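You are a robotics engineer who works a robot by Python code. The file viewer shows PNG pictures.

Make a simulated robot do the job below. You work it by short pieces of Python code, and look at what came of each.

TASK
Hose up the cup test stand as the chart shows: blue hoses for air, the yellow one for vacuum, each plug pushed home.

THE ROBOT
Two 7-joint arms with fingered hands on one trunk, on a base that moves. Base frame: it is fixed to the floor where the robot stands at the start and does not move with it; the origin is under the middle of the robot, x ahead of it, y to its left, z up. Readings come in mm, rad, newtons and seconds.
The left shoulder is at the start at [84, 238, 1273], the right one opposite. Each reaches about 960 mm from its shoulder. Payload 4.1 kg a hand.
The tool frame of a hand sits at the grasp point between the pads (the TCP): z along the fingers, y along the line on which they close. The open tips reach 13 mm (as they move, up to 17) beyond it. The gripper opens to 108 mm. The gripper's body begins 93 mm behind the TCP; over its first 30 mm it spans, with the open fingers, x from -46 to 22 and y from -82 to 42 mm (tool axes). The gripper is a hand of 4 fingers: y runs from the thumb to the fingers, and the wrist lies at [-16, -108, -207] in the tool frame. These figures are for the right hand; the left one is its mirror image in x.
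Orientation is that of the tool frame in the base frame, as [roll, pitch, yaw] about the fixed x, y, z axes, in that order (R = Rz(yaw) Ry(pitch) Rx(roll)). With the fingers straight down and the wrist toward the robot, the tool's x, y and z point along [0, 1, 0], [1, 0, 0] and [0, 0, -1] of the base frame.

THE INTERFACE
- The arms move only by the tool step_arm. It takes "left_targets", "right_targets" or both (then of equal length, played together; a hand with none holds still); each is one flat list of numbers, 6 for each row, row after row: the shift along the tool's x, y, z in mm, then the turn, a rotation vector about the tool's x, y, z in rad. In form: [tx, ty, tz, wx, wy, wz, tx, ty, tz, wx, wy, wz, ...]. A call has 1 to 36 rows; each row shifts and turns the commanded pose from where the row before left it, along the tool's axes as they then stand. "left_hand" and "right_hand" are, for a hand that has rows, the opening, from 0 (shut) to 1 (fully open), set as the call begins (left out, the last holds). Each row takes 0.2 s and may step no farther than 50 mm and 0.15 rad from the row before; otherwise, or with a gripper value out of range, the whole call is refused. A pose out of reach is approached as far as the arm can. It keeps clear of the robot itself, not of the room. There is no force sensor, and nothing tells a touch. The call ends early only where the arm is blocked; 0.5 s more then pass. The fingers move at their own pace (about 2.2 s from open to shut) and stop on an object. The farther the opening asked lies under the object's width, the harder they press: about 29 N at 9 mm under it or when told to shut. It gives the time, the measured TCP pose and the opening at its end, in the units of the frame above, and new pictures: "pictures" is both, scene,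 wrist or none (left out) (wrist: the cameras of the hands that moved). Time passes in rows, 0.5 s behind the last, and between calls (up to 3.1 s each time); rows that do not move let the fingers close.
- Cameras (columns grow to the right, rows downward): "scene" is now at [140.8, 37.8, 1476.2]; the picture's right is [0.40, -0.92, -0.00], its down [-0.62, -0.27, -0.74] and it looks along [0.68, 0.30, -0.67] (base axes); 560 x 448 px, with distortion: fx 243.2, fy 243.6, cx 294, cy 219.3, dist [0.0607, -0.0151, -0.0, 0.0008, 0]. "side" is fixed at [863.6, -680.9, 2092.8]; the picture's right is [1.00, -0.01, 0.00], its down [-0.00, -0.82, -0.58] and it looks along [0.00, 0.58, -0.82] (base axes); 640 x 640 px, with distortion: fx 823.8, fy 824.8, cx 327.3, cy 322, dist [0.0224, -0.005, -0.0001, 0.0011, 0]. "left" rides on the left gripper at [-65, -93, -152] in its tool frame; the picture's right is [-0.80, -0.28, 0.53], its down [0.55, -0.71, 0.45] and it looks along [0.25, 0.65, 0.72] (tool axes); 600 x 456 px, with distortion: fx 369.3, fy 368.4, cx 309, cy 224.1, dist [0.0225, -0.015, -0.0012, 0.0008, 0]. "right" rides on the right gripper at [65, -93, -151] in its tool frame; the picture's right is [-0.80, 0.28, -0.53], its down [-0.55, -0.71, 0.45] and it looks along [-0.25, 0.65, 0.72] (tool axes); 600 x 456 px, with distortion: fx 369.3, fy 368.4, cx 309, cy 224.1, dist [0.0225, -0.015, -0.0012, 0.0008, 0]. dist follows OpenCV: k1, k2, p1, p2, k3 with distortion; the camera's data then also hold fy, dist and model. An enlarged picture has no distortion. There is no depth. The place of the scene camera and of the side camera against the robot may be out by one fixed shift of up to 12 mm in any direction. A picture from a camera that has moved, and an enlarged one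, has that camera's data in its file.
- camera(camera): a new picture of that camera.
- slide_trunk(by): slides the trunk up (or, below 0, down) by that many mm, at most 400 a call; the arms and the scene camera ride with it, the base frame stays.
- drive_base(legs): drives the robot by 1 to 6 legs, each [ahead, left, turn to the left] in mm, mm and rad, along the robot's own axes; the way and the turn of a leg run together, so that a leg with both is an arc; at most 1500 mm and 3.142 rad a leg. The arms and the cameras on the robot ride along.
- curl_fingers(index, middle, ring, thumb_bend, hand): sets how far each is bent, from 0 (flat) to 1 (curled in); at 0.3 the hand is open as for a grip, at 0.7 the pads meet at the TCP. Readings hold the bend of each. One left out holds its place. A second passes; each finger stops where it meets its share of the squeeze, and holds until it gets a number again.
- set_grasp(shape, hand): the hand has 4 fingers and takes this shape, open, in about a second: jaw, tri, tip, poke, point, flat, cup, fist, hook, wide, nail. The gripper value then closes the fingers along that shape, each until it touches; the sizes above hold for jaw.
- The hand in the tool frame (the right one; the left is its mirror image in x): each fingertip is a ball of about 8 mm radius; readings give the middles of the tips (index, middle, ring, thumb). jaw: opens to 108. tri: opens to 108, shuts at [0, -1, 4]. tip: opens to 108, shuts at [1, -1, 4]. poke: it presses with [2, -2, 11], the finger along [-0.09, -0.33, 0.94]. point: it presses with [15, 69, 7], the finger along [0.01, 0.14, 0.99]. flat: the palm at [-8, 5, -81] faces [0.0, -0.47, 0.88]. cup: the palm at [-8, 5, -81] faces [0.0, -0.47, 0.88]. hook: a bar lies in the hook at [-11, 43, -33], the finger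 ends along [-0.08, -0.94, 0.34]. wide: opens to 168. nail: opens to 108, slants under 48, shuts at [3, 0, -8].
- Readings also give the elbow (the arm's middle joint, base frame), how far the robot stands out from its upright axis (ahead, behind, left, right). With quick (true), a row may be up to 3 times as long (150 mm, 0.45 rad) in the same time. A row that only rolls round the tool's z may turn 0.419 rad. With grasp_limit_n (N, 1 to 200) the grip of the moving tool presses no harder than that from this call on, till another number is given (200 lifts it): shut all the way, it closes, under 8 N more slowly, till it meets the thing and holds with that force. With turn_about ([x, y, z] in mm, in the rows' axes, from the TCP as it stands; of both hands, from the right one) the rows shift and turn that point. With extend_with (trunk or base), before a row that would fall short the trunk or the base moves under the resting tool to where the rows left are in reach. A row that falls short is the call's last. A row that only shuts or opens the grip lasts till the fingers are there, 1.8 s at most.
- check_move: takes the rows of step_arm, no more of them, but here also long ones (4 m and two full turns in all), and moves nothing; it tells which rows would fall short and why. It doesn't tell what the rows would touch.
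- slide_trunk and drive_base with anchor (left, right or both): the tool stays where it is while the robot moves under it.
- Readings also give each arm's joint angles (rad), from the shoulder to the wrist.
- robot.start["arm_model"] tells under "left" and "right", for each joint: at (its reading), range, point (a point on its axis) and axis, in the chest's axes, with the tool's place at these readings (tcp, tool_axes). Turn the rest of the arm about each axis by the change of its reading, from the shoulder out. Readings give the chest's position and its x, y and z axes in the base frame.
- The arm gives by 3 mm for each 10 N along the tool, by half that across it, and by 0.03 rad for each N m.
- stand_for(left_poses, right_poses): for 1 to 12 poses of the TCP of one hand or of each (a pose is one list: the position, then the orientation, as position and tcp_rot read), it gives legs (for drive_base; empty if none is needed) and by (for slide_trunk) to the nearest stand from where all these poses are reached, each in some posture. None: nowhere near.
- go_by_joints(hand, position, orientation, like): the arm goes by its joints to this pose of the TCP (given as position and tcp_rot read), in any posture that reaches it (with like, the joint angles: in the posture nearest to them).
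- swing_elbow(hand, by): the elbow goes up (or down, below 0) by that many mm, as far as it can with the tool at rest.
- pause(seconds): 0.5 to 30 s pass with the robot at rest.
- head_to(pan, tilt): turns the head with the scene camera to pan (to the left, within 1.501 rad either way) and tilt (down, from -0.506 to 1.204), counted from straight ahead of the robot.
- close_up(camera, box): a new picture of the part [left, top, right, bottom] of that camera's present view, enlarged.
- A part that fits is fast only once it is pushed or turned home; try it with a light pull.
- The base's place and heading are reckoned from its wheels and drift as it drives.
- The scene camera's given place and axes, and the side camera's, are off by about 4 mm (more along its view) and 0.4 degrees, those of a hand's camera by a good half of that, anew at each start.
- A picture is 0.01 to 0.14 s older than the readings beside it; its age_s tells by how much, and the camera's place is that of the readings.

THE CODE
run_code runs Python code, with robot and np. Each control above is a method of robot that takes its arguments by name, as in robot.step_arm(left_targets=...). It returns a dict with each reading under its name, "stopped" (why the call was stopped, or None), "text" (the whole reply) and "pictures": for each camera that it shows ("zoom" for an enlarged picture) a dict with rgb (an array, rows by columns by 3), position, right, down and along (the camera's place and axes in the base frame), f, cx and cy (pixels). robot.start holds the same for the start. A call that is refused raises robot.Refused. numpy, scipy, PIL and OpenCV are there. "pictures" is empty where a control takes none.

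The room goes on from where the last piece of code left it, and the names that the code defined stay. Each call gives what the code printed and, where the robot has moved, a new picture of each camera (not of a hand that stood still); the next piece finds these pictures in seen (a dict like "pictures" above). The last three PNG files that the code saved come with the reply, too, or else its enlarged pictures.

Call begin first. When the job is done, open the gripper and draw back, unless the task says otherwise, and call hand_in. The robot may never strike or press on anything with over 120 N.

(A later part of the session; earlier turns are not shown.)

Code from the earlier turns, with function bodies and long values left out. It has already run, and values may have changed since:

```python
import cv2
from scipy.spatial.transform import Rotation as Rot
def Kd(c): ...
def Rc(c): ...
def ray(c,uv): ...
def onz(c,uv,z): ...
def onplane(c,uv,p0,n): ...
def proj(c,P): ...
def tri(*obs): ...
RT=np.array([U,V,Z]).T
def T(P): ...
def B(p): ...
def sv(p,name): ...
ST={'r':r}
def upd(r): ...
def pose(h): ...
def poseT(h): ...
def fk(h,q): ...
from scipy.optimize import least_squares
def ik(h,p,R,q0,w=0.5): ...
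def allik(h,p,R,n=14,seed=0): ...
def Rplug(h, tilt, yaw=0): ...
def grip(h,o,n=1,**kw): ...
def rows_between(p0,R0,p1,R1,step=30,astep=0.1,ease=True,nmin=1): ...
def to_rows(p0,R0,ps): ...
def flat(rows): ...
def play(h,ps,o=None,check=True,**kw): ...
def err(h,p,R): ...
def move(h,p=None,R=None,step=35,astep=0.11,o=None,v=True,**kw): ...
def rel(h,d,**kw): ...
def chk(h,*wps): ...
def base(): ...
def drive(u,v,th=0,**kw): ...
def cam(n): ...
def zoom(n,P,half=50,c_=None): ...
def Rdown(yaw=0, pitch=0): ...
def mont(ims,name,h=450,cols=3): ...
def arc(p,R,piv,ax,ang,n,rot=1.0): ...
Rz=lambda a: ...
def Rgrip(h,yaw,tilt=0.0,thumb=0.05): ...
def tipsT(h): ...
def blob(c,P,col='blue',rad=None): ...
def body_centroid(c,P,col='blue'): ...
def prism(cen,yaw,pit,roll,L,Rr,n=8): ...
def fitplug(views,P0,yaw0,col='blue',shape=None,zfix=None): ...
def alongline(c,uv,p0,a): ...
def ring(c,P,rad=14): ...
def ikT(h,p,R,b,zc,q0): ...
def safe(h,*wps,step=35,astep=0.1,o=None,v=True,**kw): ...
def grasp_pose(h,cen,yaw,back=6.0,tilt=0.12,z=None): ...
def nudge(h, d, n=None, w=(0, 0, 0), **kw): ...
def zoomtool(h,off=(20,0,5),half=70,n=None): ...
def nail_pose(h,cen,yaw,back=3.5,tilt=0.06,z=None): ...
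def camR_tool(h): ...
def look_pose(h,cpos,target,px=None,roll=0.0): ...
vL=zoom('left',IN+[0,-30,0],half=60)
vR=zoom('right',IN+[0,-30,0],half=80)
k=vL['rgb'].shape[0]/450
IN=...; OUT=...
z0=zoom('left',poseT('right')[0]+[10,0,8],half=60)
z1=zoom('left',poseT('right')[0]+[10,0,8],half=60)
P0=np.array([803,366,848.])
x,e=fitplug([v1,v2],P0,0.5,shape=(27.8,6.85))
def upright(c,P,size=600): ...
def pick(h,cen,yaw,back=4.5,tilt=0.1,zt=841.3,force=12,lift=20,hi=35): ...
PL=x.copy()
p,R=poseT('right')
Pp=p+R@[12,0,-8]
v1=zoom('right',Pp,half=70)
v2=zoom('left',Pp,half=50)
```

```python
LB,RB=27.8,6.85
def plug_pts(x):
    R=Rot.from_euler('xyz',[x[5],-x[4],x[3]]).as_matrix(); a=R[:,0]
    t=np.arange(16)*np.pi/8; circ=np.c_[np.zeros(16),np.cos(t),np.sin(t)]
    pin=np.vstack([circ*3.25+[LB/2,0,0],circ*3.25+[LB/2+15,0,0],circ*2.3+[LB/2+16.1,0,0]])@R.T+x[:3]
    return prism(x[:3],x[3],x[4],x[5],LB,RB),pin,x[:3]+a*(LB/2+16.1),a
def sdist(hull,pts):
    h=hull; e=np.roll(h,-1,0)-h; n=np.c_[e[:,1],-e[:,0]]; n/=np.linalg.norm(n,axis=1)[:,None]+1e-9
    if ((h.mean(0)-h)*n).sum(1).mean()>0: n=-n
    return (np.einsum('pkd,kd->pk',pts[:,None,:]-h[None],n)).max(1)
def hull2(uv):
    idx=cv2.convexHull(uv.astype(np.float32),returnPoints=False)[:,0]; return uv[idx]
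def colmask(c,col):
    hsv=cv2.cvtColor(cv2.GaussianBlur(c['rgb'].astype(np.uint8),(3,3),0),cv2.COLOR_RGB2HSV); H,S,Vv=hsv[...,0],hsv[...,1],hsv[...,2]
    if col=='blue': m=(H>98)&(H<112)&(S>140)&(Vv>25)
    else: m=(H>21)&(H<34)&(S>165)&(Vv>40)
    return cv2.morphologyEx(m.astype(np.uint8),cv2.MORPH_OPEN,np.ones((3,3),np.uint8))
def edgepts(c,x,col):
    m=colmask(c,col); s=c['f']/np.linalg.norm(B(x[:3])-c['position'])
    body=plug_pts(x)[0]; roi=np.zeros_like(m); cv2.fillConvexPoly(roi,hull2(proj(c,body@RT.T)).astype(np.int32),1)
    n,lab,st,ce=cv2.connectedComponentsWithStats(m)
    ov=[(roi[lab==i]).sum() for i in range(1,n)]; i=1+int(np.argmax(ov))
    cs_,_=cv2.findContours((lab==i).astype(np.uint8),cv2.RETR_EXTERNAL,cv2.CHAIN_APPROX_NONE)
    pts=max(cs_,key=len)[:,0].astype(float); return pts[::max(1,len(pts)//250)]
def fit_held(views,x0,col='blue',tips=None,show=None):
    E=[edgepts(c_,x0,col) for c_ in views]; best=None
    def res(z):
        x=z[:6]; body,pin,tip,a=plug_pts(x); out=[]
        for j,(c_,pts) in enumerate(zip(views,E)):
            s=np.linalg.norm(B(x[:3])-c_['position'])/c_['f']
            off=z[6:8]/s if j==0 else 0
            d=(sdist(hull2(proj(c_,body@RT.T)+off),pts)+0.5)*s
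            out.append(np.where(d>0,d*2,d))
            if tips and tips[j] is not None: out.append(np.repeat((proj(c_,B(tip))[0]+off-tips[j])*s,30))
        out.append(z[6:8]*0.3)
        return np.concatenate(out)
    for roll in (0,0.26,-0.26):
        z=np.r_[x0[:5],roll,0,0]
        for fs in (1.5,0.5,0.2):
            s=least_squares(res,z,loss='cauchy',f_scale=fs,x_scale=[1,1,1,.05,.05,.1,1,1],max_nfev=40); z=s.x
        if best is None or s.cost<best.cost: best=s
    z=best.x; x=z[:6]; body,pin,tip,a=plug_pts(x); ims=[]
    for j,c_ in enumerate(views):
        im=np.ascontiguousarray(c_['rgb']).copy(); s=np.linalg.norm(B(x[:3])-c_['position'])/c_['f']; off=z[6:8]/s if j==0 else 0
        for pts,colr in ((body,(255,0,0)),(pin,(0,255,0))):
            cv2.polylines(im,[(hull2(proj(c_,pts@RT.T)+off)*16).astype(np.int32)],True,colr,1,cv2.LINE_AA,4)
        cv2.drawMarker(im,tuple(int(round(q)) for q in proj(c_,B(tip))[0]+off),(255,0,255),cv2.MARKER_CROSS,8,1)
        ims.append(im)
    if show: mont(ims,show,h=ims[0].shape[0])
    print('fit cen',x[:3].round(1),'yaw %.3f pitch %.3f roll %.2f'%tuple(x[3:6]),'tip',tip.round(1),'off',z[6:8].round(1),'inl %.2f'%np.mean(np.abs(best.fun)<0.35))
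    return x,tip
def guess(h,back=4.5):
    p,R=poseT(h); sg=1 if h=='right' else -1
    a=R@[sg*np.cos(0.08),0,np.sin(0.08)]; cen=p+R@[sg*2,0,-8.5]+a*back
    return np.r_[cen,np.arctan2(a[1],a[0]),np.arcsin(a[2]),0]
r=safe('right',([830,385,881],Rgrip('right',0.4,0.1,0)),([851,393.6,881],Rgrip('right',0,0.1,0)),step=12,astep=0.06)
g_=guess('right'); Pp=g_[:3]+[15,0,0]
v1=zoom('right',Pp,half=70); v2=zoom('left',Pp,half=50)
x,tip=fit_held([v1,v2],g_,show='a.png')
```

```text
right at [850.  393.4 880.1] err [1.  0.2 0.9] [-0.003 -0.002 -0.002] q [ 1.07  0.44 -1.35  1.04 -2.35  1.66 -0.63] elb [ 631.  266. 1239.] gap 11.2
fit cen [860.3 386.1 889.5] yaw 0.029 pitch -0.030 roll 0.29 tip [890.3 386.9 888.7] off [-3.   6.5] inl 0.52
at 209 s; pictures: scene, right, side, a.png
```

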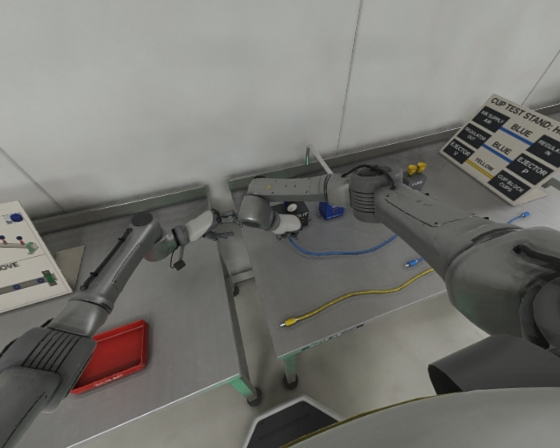

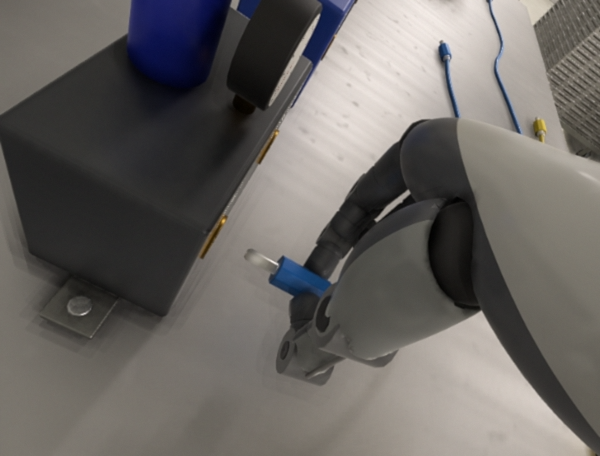

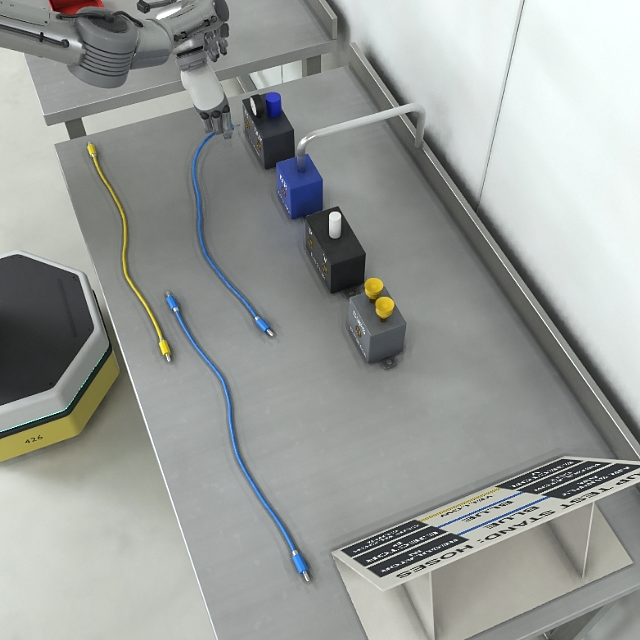

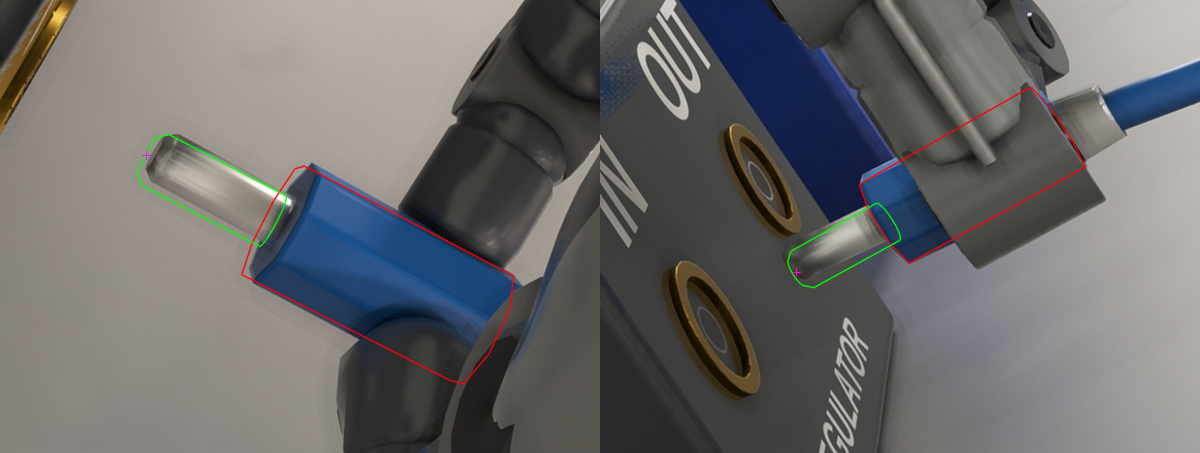

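```python
def fit_line(obs,p0,yaw0=0.0):
    # obs: (cam, s, uv): s = distance behind the tip
    cams=[];[cams.append(o[0]) for o in obs if not any(o[0] is c_ for c_ in cams)]
    def res(z):
        a=np.array([np.cos(z[3])*np.cos(z[4]),np.sin(z[3])*np.cos(z[4]),np.sin(z[4])]); out=[]
        for c_,s_,uv in obs:
            P=z[:3]-a*s_; sc=np.linalg.norm(B(P)-c_['position'])/c_['f']; j=[i for i,k_ in enumerate(cams) if k_ is c_][0]
            out+=list((proj(c_,B(P))[0]-uv)*sc+z[5+2*j:7+2*j])
        return np.r_[out,z[5:]*0.05]
    s=least_squares(res,np.r_[p0,yaw0,0,np.zeros(2*len(cams))]); z=s.x
    print('tip',z[:3].round(2),'yaw %.3f pitch %.3f'%(z[3],z[4]),'res',np.abs(s.fun[:2*len(obs)]).max().round(2),'off',z[5:].round(1))
    return z[:3],z[3],z[4]
tip,yw,pt=fit_line([(v1,0,(156,153)),(v1,16.1,(279,219)),(v2,0,(194,263)),(v2,51.8,(512,108))],[886,393,889])
v3=zoom('right',[895,393,889],half=60)
Q,e=tri((v2,ring(v2,IN)[0]),(v3,ring(v3,IN)[0])); print('ring',T(Q),e)
vs=zoom('side',[900,365,895],half=54)
mont([v3,vs],'a.png',h=600)
```

```text
tip [891.49 386.19 886.94] yaw 0.034 pitch 0.025 res 0.06 off [-0.4  6.4 -0.4 -3.2]
ring [905.373 394.505 888.456] [0.8, 0.8]
at 211 s; pictures: a.png
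```

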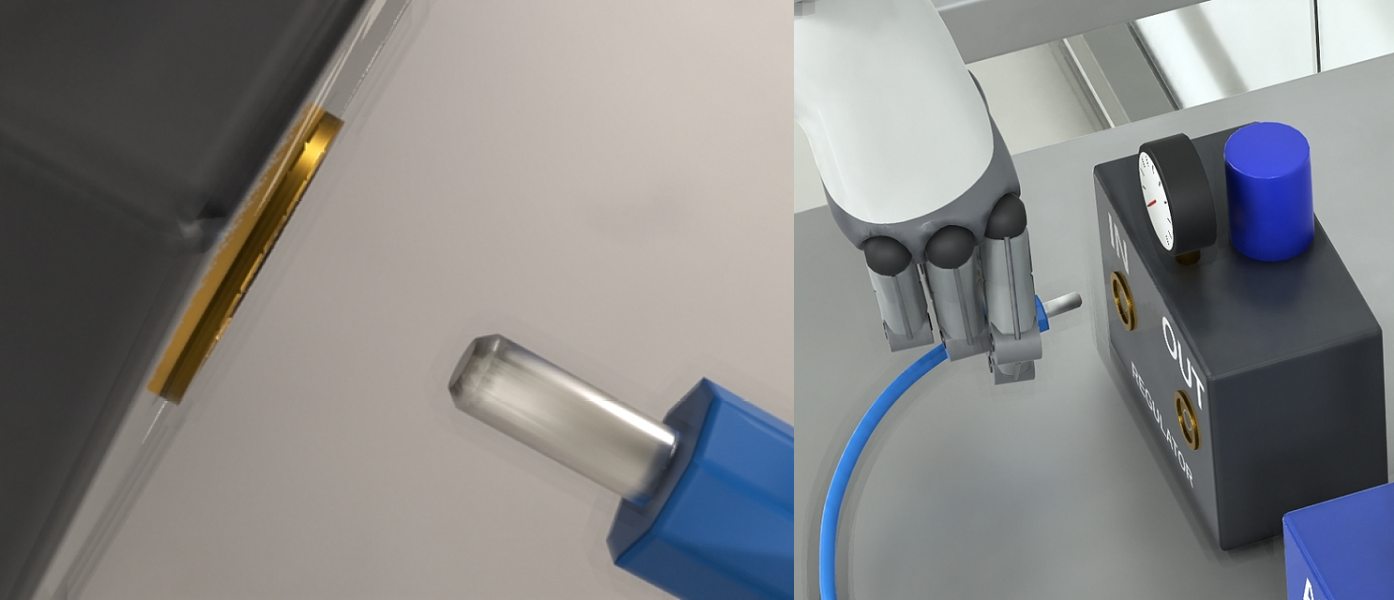

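```python
k3=v3['rgb'].shape[0]/600; ks=vs['rgb'].shape[0]/600
def offs(views,tips,holes,hole):
    # tip relative to hole, each camera's error taken out at the hole
    def res(d):
        out=[]
        for c_,t_,h_ in zip(views,tips,holes):
            sc=np.linalg.norm(B(hole)-c_['position'])/c_['f']
            uv=proj(c_,np.array([B(hole+d),B(hole)]))
            out+=list(((uv[0]-uv[1])-(np.array(t_,float)-np.array(h_,float)))*sc)
        return np.array(out)
    s=least_squares(res,np.zeros(3)); print('tip-hole',s.x.round(2),'res',s.fun.round(2)); return s.x
tips=[np.array((468,363))*k3,(194,263),np.array((285,298))*ks]
holes=[np.array((240,256))*k3,(112,330),np.array((329,301))*ks]
for idx in ([0,1],[0,2],[1,2],[0,1,2]): offs([[v3,v2,vs][i] for i in idx],[tips[i] for i in idx],[holes[i] for i in idx],IN)
print(T(tri((v3,tips[0]),(v2,tips[1]))[0]),T(tri((v3,holes[0]),(v2,holes[1]))[0]))
```

```text
tip-hole [-17.17   0.94   3.81] res [-0.02 -0.    0.01 -0.01]
tip-hole [-16.96   2.07   5.58] res [-0.06 -0.06 -0.08  0.02]
tip-hole [-17.22   2.85   4.53] res [-0.61  0.08 -0.5   0.43]
tip-hole [-17.16   2.12   4.79] res [-0.17  0.46 -0.73 -0.41 -0.23  0.68]
[888.138 395.686 892.152] [905.243 394.822 888.441]
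at 211 s; pictures: none, as the robot has not moved
```

```python
def fit_line(obs,p0,yaw0=0.0,w=1.0):
    cams=[];[cams.append(o[0]) for o in obs if not any(o[0] is c_ for c_ in cams)]
    def res(z):
        a=np.array([np.cos(z[3])*np.cos(z[4]),np.sin(z[3])*np.cos(z[4]),np.sin(z[4])]); out=[]
        for c_,s_,uv in obs:
            P=z[:3]-a*s_; sc=np.linalg.norm(B(P)-c_['position'])/c_['f']; j=[i for i,k_ in enumerate(cams) if k_ is c_][0]
            out+=list((proj(c_,B(P))[0]-uv)*sc+z[5+2*j:7+2*j])
        return np.r_[out,z[5:]*0.4*w]
    s=least_squares(res,np.r_[p0,yaw0,0,np.zeros(2*len(cams))]); z=s.x
    print('tip',z[:3].round(2),'yaw %.3f pitch %.3f'%(z[3],z[4]),'res',np.abs(s.fun[:2*len(obs)]).max().round(2),'off',z[5:].round(1))
    return z[:3],z[3],z[4]
tip,yw,pt=fit_line([(v1,0,(156,153)),(v1,16.1,(279,219)),(v2,0,(194,263)),(v2,51.8,(512,108))],[886,393,889])
def axis_overlay(c,hole,huv=None,L=70):
    im=np.ascontiguousarray(c['rgb']).copy()
    ss=np.array([0,5,10,15,20,30,40,50,L]); uv=proj(c,(hole-np.outer(ss,[1,0,0]))@RT.T)
    if huv is not None: uv=uv-uv[0]+np.array(huv)
    cv2.polylines(im,[(uv*16).astype(np.int32)],False,(255,0,0),1,cv2.LINE_AA,4)
    for q in uv: cv2.circle(im,(int(q[0]*16),int(q[1]*16)),32,(255,255,0),-1,cv2.LINE_AA,4)
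    return im
mont([axis_overlay(v3,IN,holes[0]),axis_overlay(v2,IN,holes[1]),axis_overlay(vs,IN,holes[2])],'a.png',h=453)
print(poseT('right')[1])
```

```text
tip [889.07 393.65 890.89] yaw -0.037 pitch 0.001 res 0.61 off [-1.   0.7  0.3 -1.2]
[[ 0.995  0.002  0.098]
 [ 0.002 -1.     0.003]
 [ 0.098 -0.003 -0.995]]
at 211 s; pictures: a.png
```

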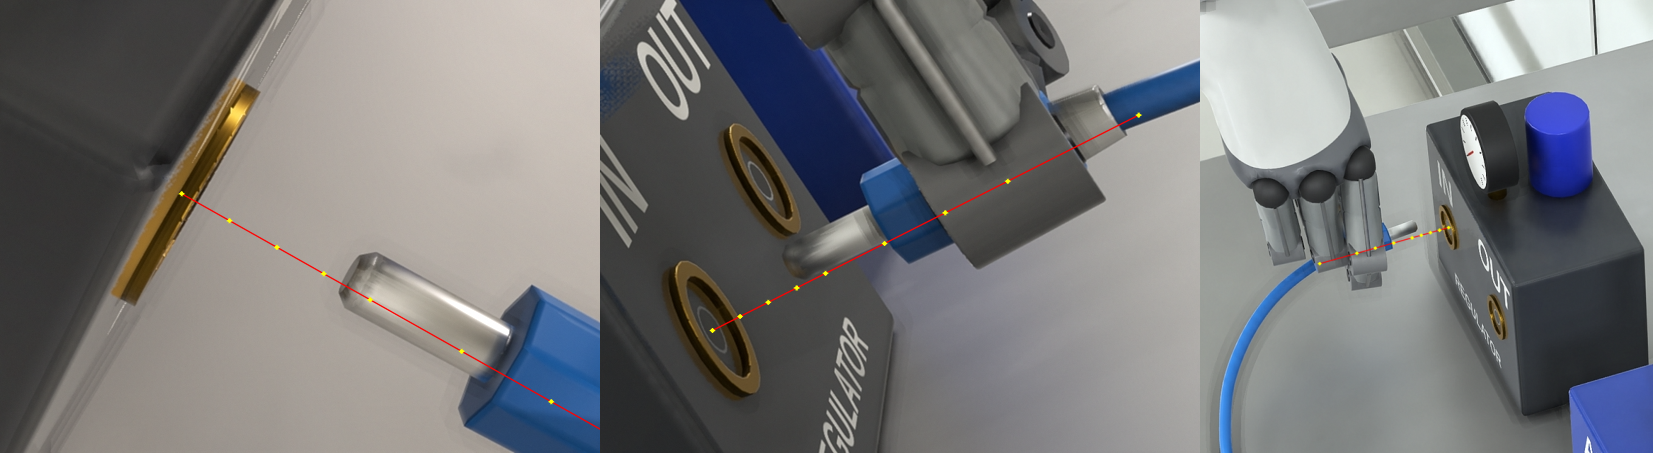

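```python
print(nudge('right',[10,-1.6,-4.4],n=3))
def look3(h,hole,own=True,third='side',name='a.png',hl=50):
    oth='left' if h=='right' else 'right'
    vs_=[zoom(h,hole+[-12,0,0],half=50),zoom(oth,hole+[-12,0,0],half=hl)]
    if third=='side': vs_.append(zoom('side',hole+SOFF+[-8,0,0],half=54))
    elif third=='scene': vs_.append(zoom('scene',hole+HOFF+[-8,0,0],half=47))
    return vs_
SOFF=np.array([3,-30,5.]); HOFF=np.array([0,-12,8.])
W=look3('right',IN)
def crop2(c,P,half=110,z=3):
    # magnified crop, returned as a camera of its own
    uv=proj(c,B(P))[0]; H_,W_=c['rgb'].shape[:2]; x0=int(np.clip(uv[0]-half,0,W_-2*half)); y0=int(np.clip(uv[1]-half,0,H_-2*half))
    im=cv2.resize(c['rgb'][y0:y0+2*half,x0:x0+2*half],None,fx=z,fy=z,interpolation=cv2.INTER_CUBIC)
    d=dict(c); d['rgb']=im; d['f']=c['f']*z; d['cx']=(c['cx']-x0+.5)*z-.5; d['cy']=(c['cy']-y0+.5)*z-.5
    if 'fy' in d: d['fy']=c['fy']*z
    return d
def show3(W,hole,third='side'):
    C=[crop2(W[0],hole+[-8,0,0],half=150,z=2),crop2(W[1],hole+[-8,0,0],half=100,z=3)]
    if len(W)>2: C.append(crop2(W[2],hole+(SOFF if third=='side' else HOFF)+[-8,0,0],half=60,z=5))
    sv(np.hstack([c_['rgb'] for c_ in C]),'a.png'); return C
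C=show3(W,IN)
```

```text
[860.783 391.155 875.3  ]
at 212 s; pictures: scene, right, side, a.png
```

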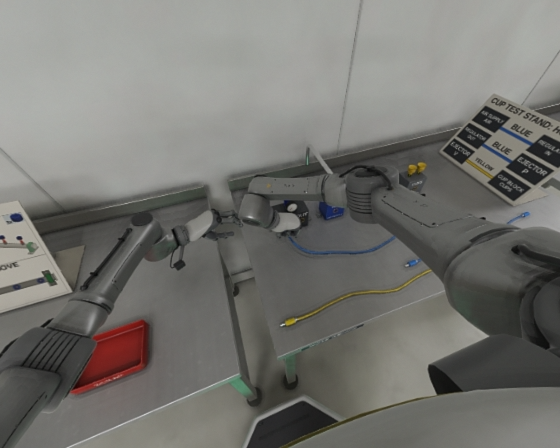

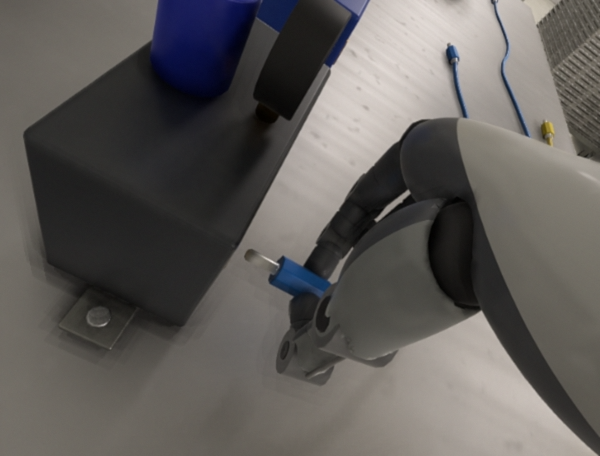

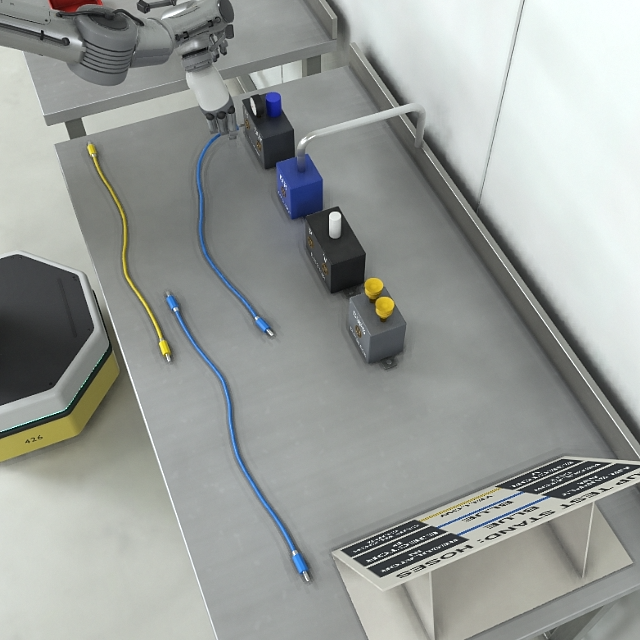

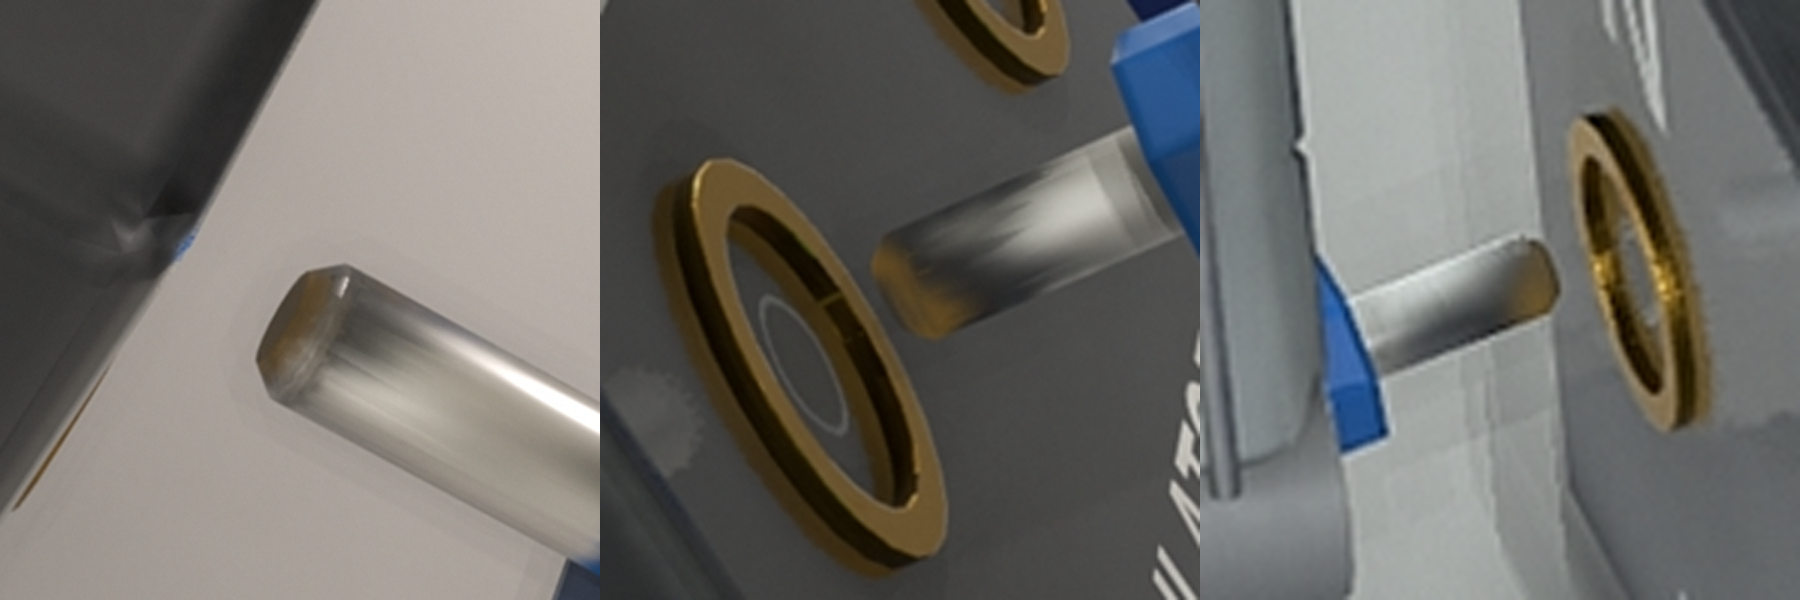

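```python
d=offs([C[1],C[2]],[(305,291),(343,273)],[(203,366),(441,278)],IN)
print(proj(C[0],B(IN+d)))
```

```text
tip-hole [-7.12  1.4   1.57] res [-0.22  0.02 -0.17  0.16]
[[280.845 298.734]]
at 212 s; pictures: none, as the robot has not moved
```

```python
print(nudge('right',[4,-1.5,-1.5],n=2))
W=look3('right',IN); C=show3(W,IN)
```

```text
[864.339 389.552 875.4  ]
at 213 s; pictures: scene, right, side, a.png
```

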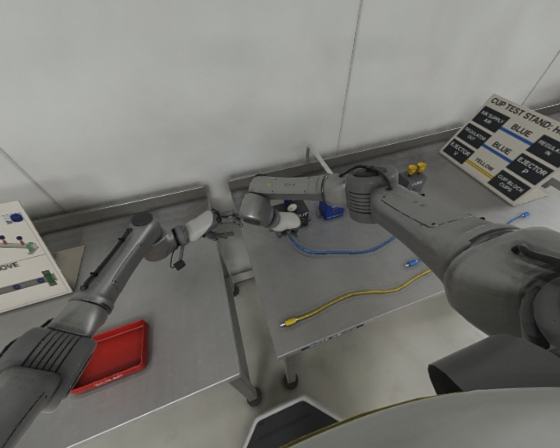

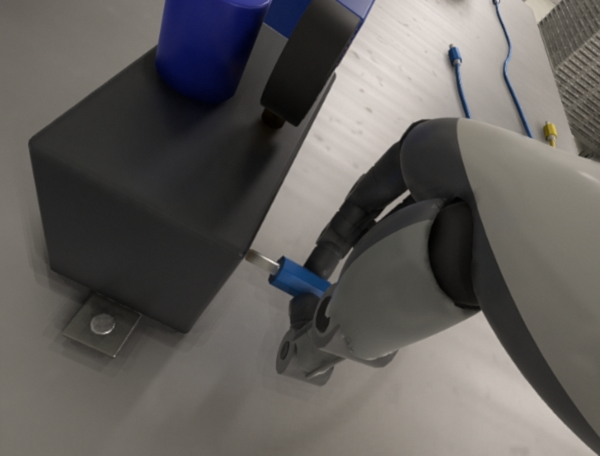

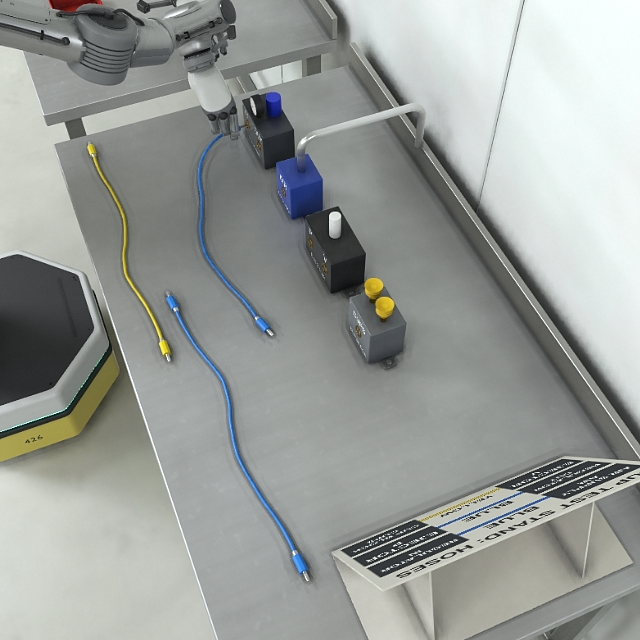

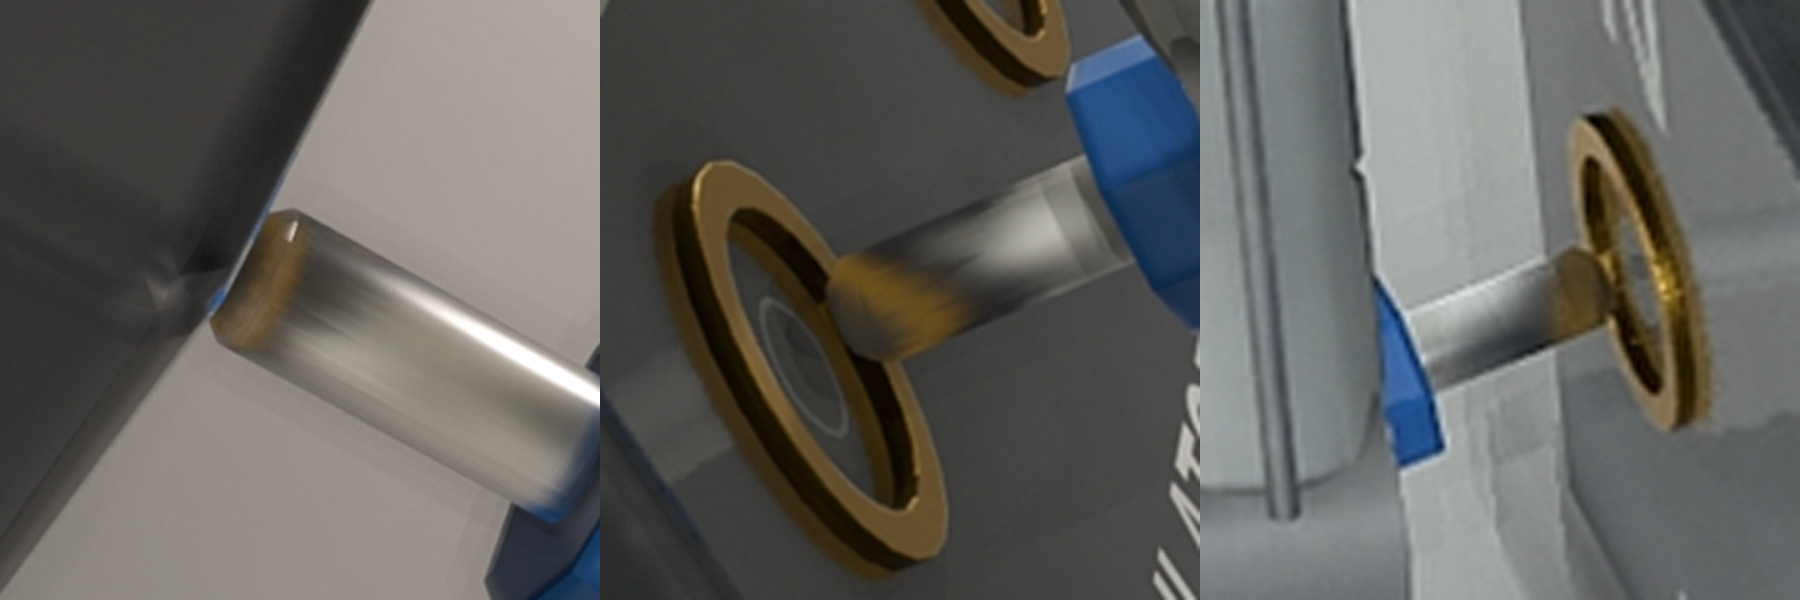

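```python
d=offs([C[1],C[2]],[(258,314),(393,283)],[(203,367),(441,278)],IN)
print(nudge('right',[1,-d[1],-d[2]],n=1))
print(nudge('right',[7,0,0],n=4))
W=look3('right',IN); C=show3(W,IN); print(ST['r']['right_finger_gap'],ST['r']['right_fingertips'])
```

```text
tip-hole [-3.85 -0.43  1.09] res [-0.1   0.01 -0.08  0.07]
[865.434 392.671 873.1  ]
[872.289 390.657 872.2  ]
10.7 [[3.1, 12.4, -8.1], [-9.0, -1.4, -64.3], [-27.2, -4.8, -70.4], [2.6, -11.6, -9.3]]
at 215 s; pictures: scene, right, side, a.png
```

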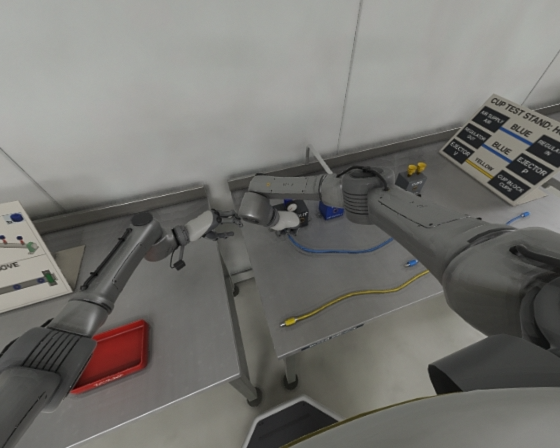

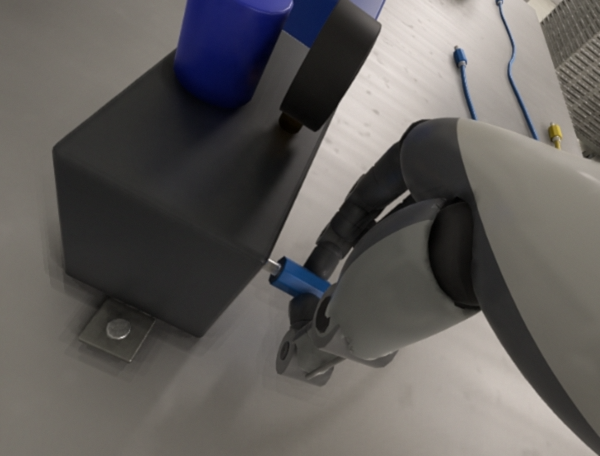

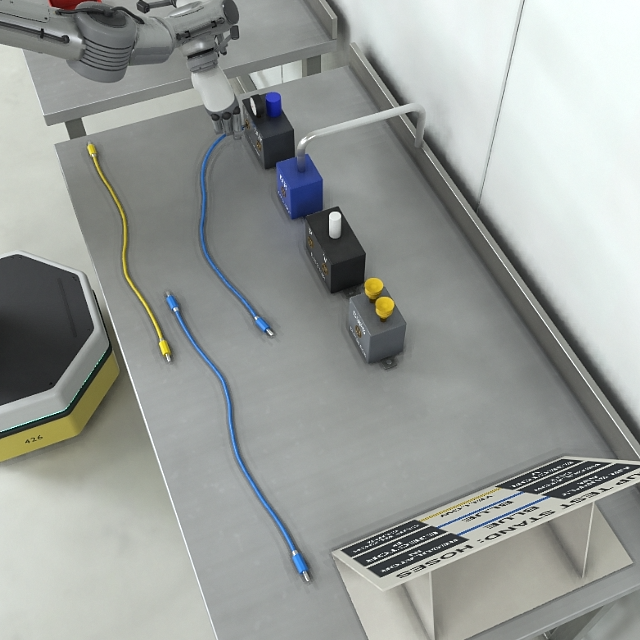

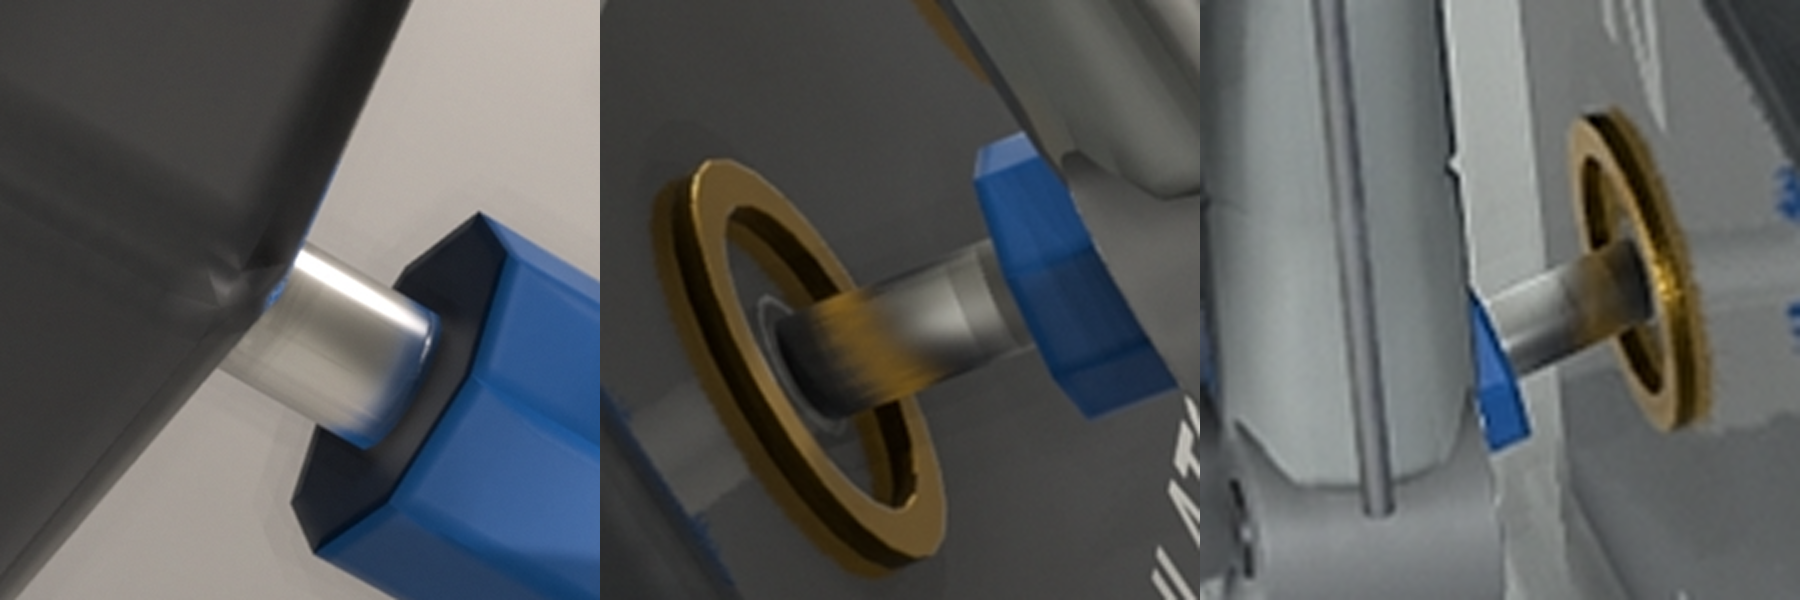

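```python
print(nudge('right',[7,0,0],n=4))
W=look3('right',IN); C=show3(W,IN); print(ST['r']['right_finger_gap'],ST['r']['right_fingertips'])
sv(np.hstack([zoomtool('right',off=(10,0,-8)) ['rgb'],W[1]['rgb']]),'b.png')
```

```text
[875.189 390.847 871.9  ]
10.7 [[3.1, 12.4, -8.1], [-9.0, -1.4, -64.3], [-27.2, -4.8, -70.4], [2.6, -11.6, -9.3]]
at 216 s; pictures: scene, side, a.png, b.png
```

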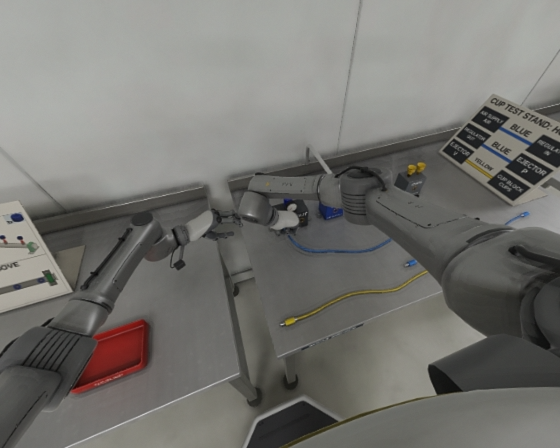

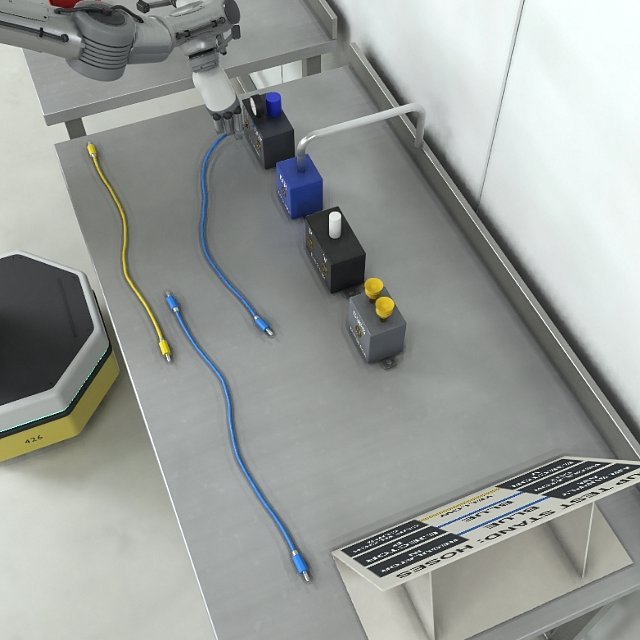

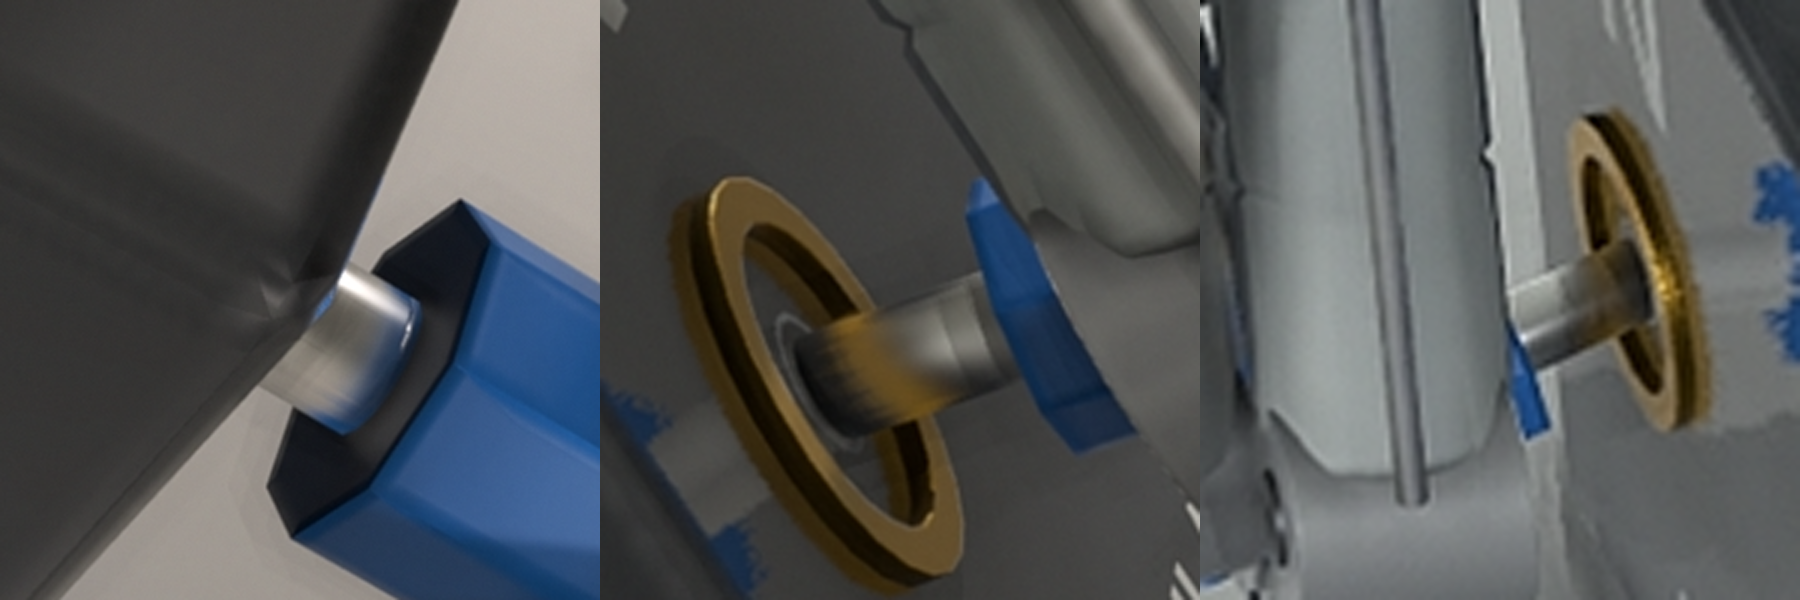

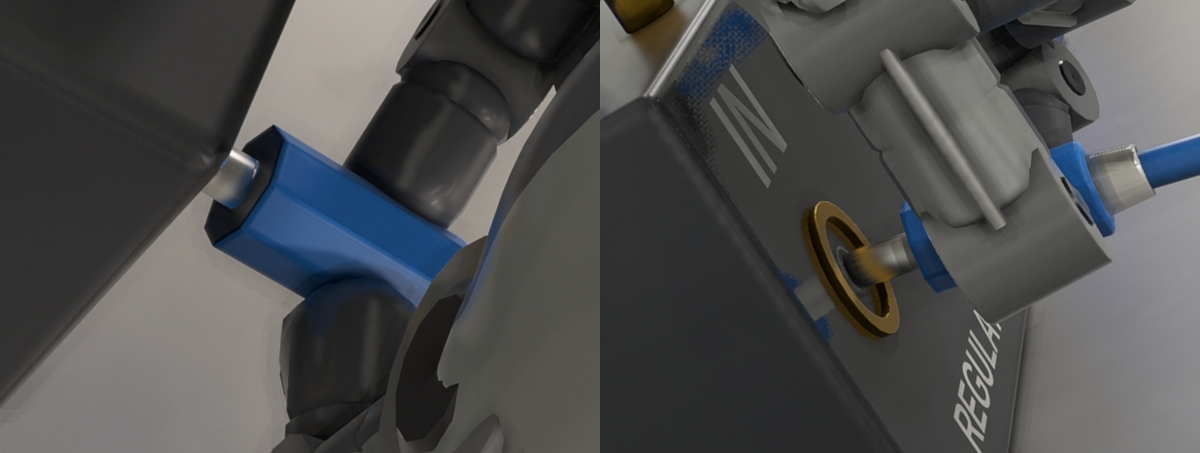

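```python
cR=zoomtool('right',off=(10,0,-8)); cL=W[1]
rc=ring(cL,IN)[0]; print(rc)
tip,yw,pt=fit_line([(cR,16.1,(240,184)),(cL,51.8,(543,168)),(cL,4.5,(251,266))],[910,393,889])
sv(np.hstack([axis_overlay(cR,IN+[-11,0,0],(240,184)),axis_overlay(cL,IN,(251,266))]),'a.png')
print(ST['r']['robot x, y, heading'],ST['r']['chest position'],poseT('left')[0])
```

```text
[250.597 271.002]
tip [909.47 390.55 887.46] yaw -0.107 pitch 0.106 res 0.05 off [-0.3  0.   0.2 -0.3]
[-40.4, 599.4, 0.41] [-33.7, 603.9, 1392.3] [894.898 566.216 947.1  ]
at 216 s; pictures: a.png
```

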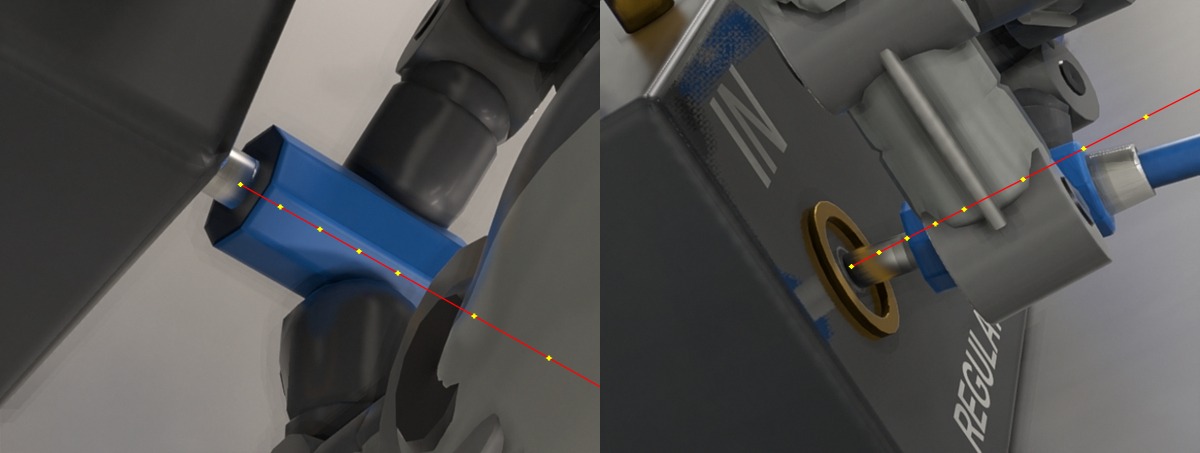

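```python
def direction(*segs):
    # each seg: (cam, uv_rear, uv_front) of a line parallel to the plug's axis
    N=[]
    for c_,a,b in segs:
        n=np.cross(T(ray(c_,a)[1]),T(ray(c_,b)[1])); N.append(n/np.linalg.norm(n))
    d=np.linalg.svd(np.array(N+[np.zeros(3)]))[2][-1]; d=d*np.sign(d[0])
    print('dir yaw %.3f pitch %.3f'%(np.arctan2(d[1],d[0]),np.arcsin(d[2]))); return d
direction((cL,(543,168),(251,266)),(cR,(465,241),(274,125)),(cR,(304,297),(214,247)))
direction((v2,(512,108),(194,263)),(v1,(521,288),(311,163)),(v1,(358,338),(256,282)))
print(nudge('right',[-4,0,0],n=2))
print(nudge('right',[0,0,3.5],n=2))
cR=zoomtool('right',off=(10,0,-8)); cL=zoom('left',IN+[-18,0,0],half=50)
rc=ring(cL,IN)[0]; print(rc)
sv(np.hstack([axis_overlay(cR,IN+[-11,0,0],(240,184)),axis_overlay(cL,IN,rc+[1,-3])]),'a.png')
```

```text
dir yaw 0.098 pitch 0.176
dir yaw 0.005 pitch 0.021
[874.574 390.673 872.1  ]
[873.705 390.929 876.2  ]
[216.396 285.158]
at 218 s; pictures: scene, right, side, a.png
```

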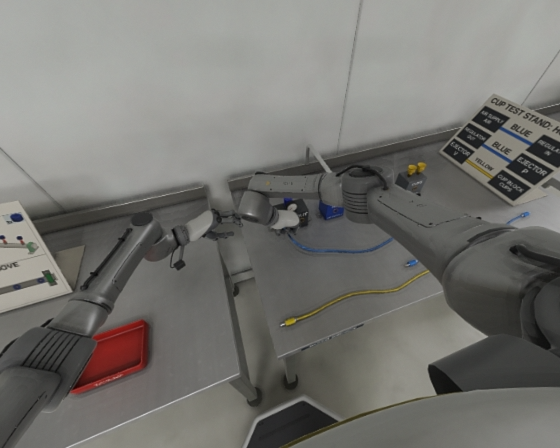

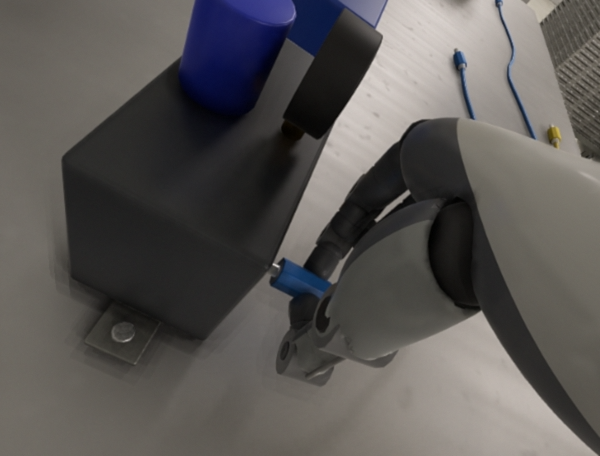

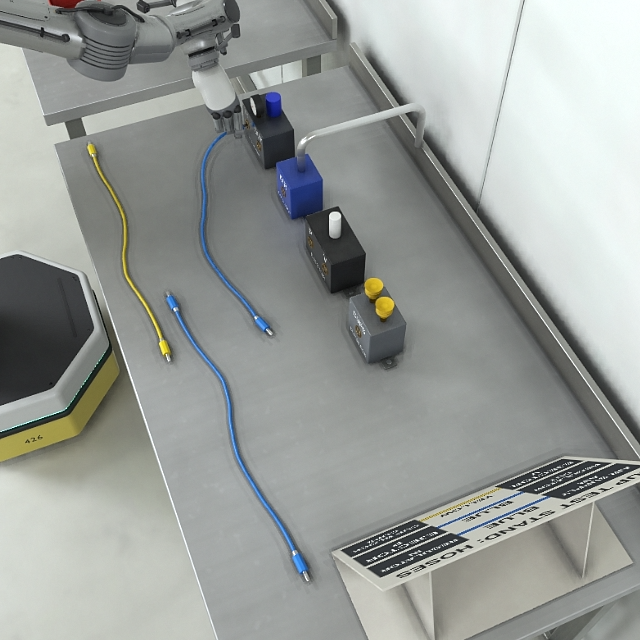

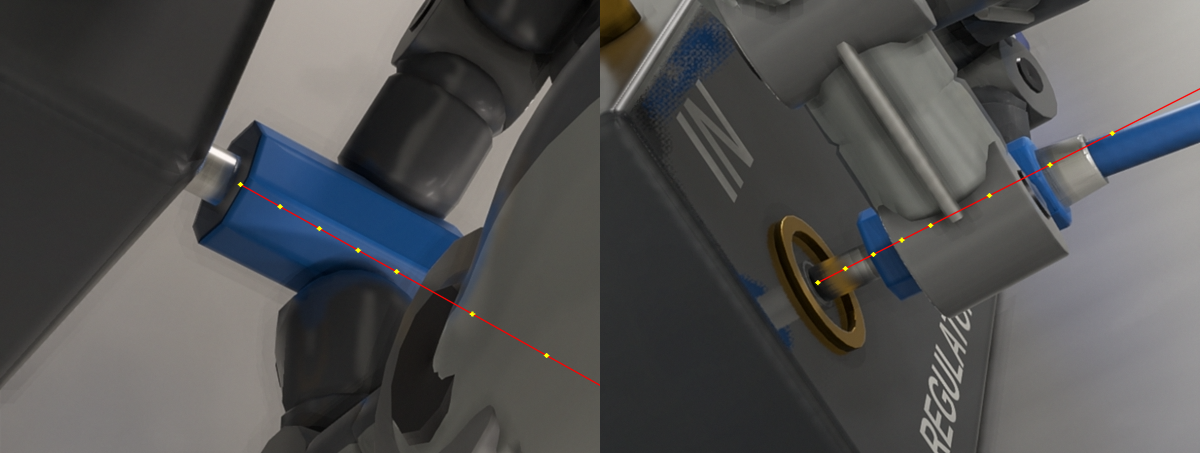

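```python
d=direction((cL,(496,157),(218,282)),(cR,(461,231),(256,121)),(cR,(300,291),(200,243)))
print(d*31)
vs=zoom('side',IN+SOFF+[-30,0,0],half=54); cs_=crop2(vs,IN+SOFF+[-25,0,0],half=100,z=3)
sv(axis_overlay(cs_,IN+SOFF,ring(cs_,IN+SOFF)[0]),'a.png')
```

```text
dir yaw 0.092 pitch 0.074
[30.784  2.852  2.277]
at 218 s; pictures: a.png
```

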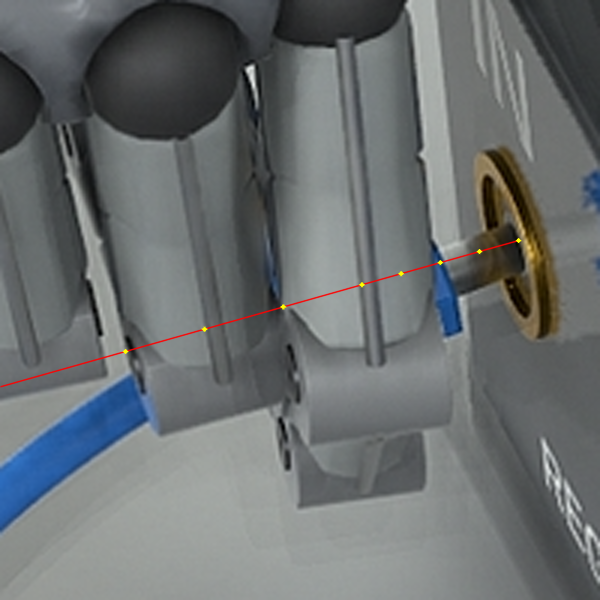

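```python
print(nudge('right',[0,2.5,2.0],w=[0,0,-0.07],n=2))
print(nudge('right',[4,0,0],n=3))
def look2(h,hole,name='a.png'):
    oth='left' if h=='right' else 'right'
    cR=zoomtool(h,off=(10,0,-8)); cL=zoom(oth,hole+[-18,0,0],half=50)
    try: rc=ring(cL,hole)[0]
    except Exception: rc=None
    print('ring',rc)
    sv(np.hstack([cR['rgb'],axis_overlay(cL,hole,rc)]),name); return cR,cL
cR,cL=look2('right',IN)
```

```text
[874.257 392.758 879.3  ]
[877.521 393.555 877.8  ]
ring [214.825 285.163]
at 220 s; pictures: scene, right, side, a.png
```

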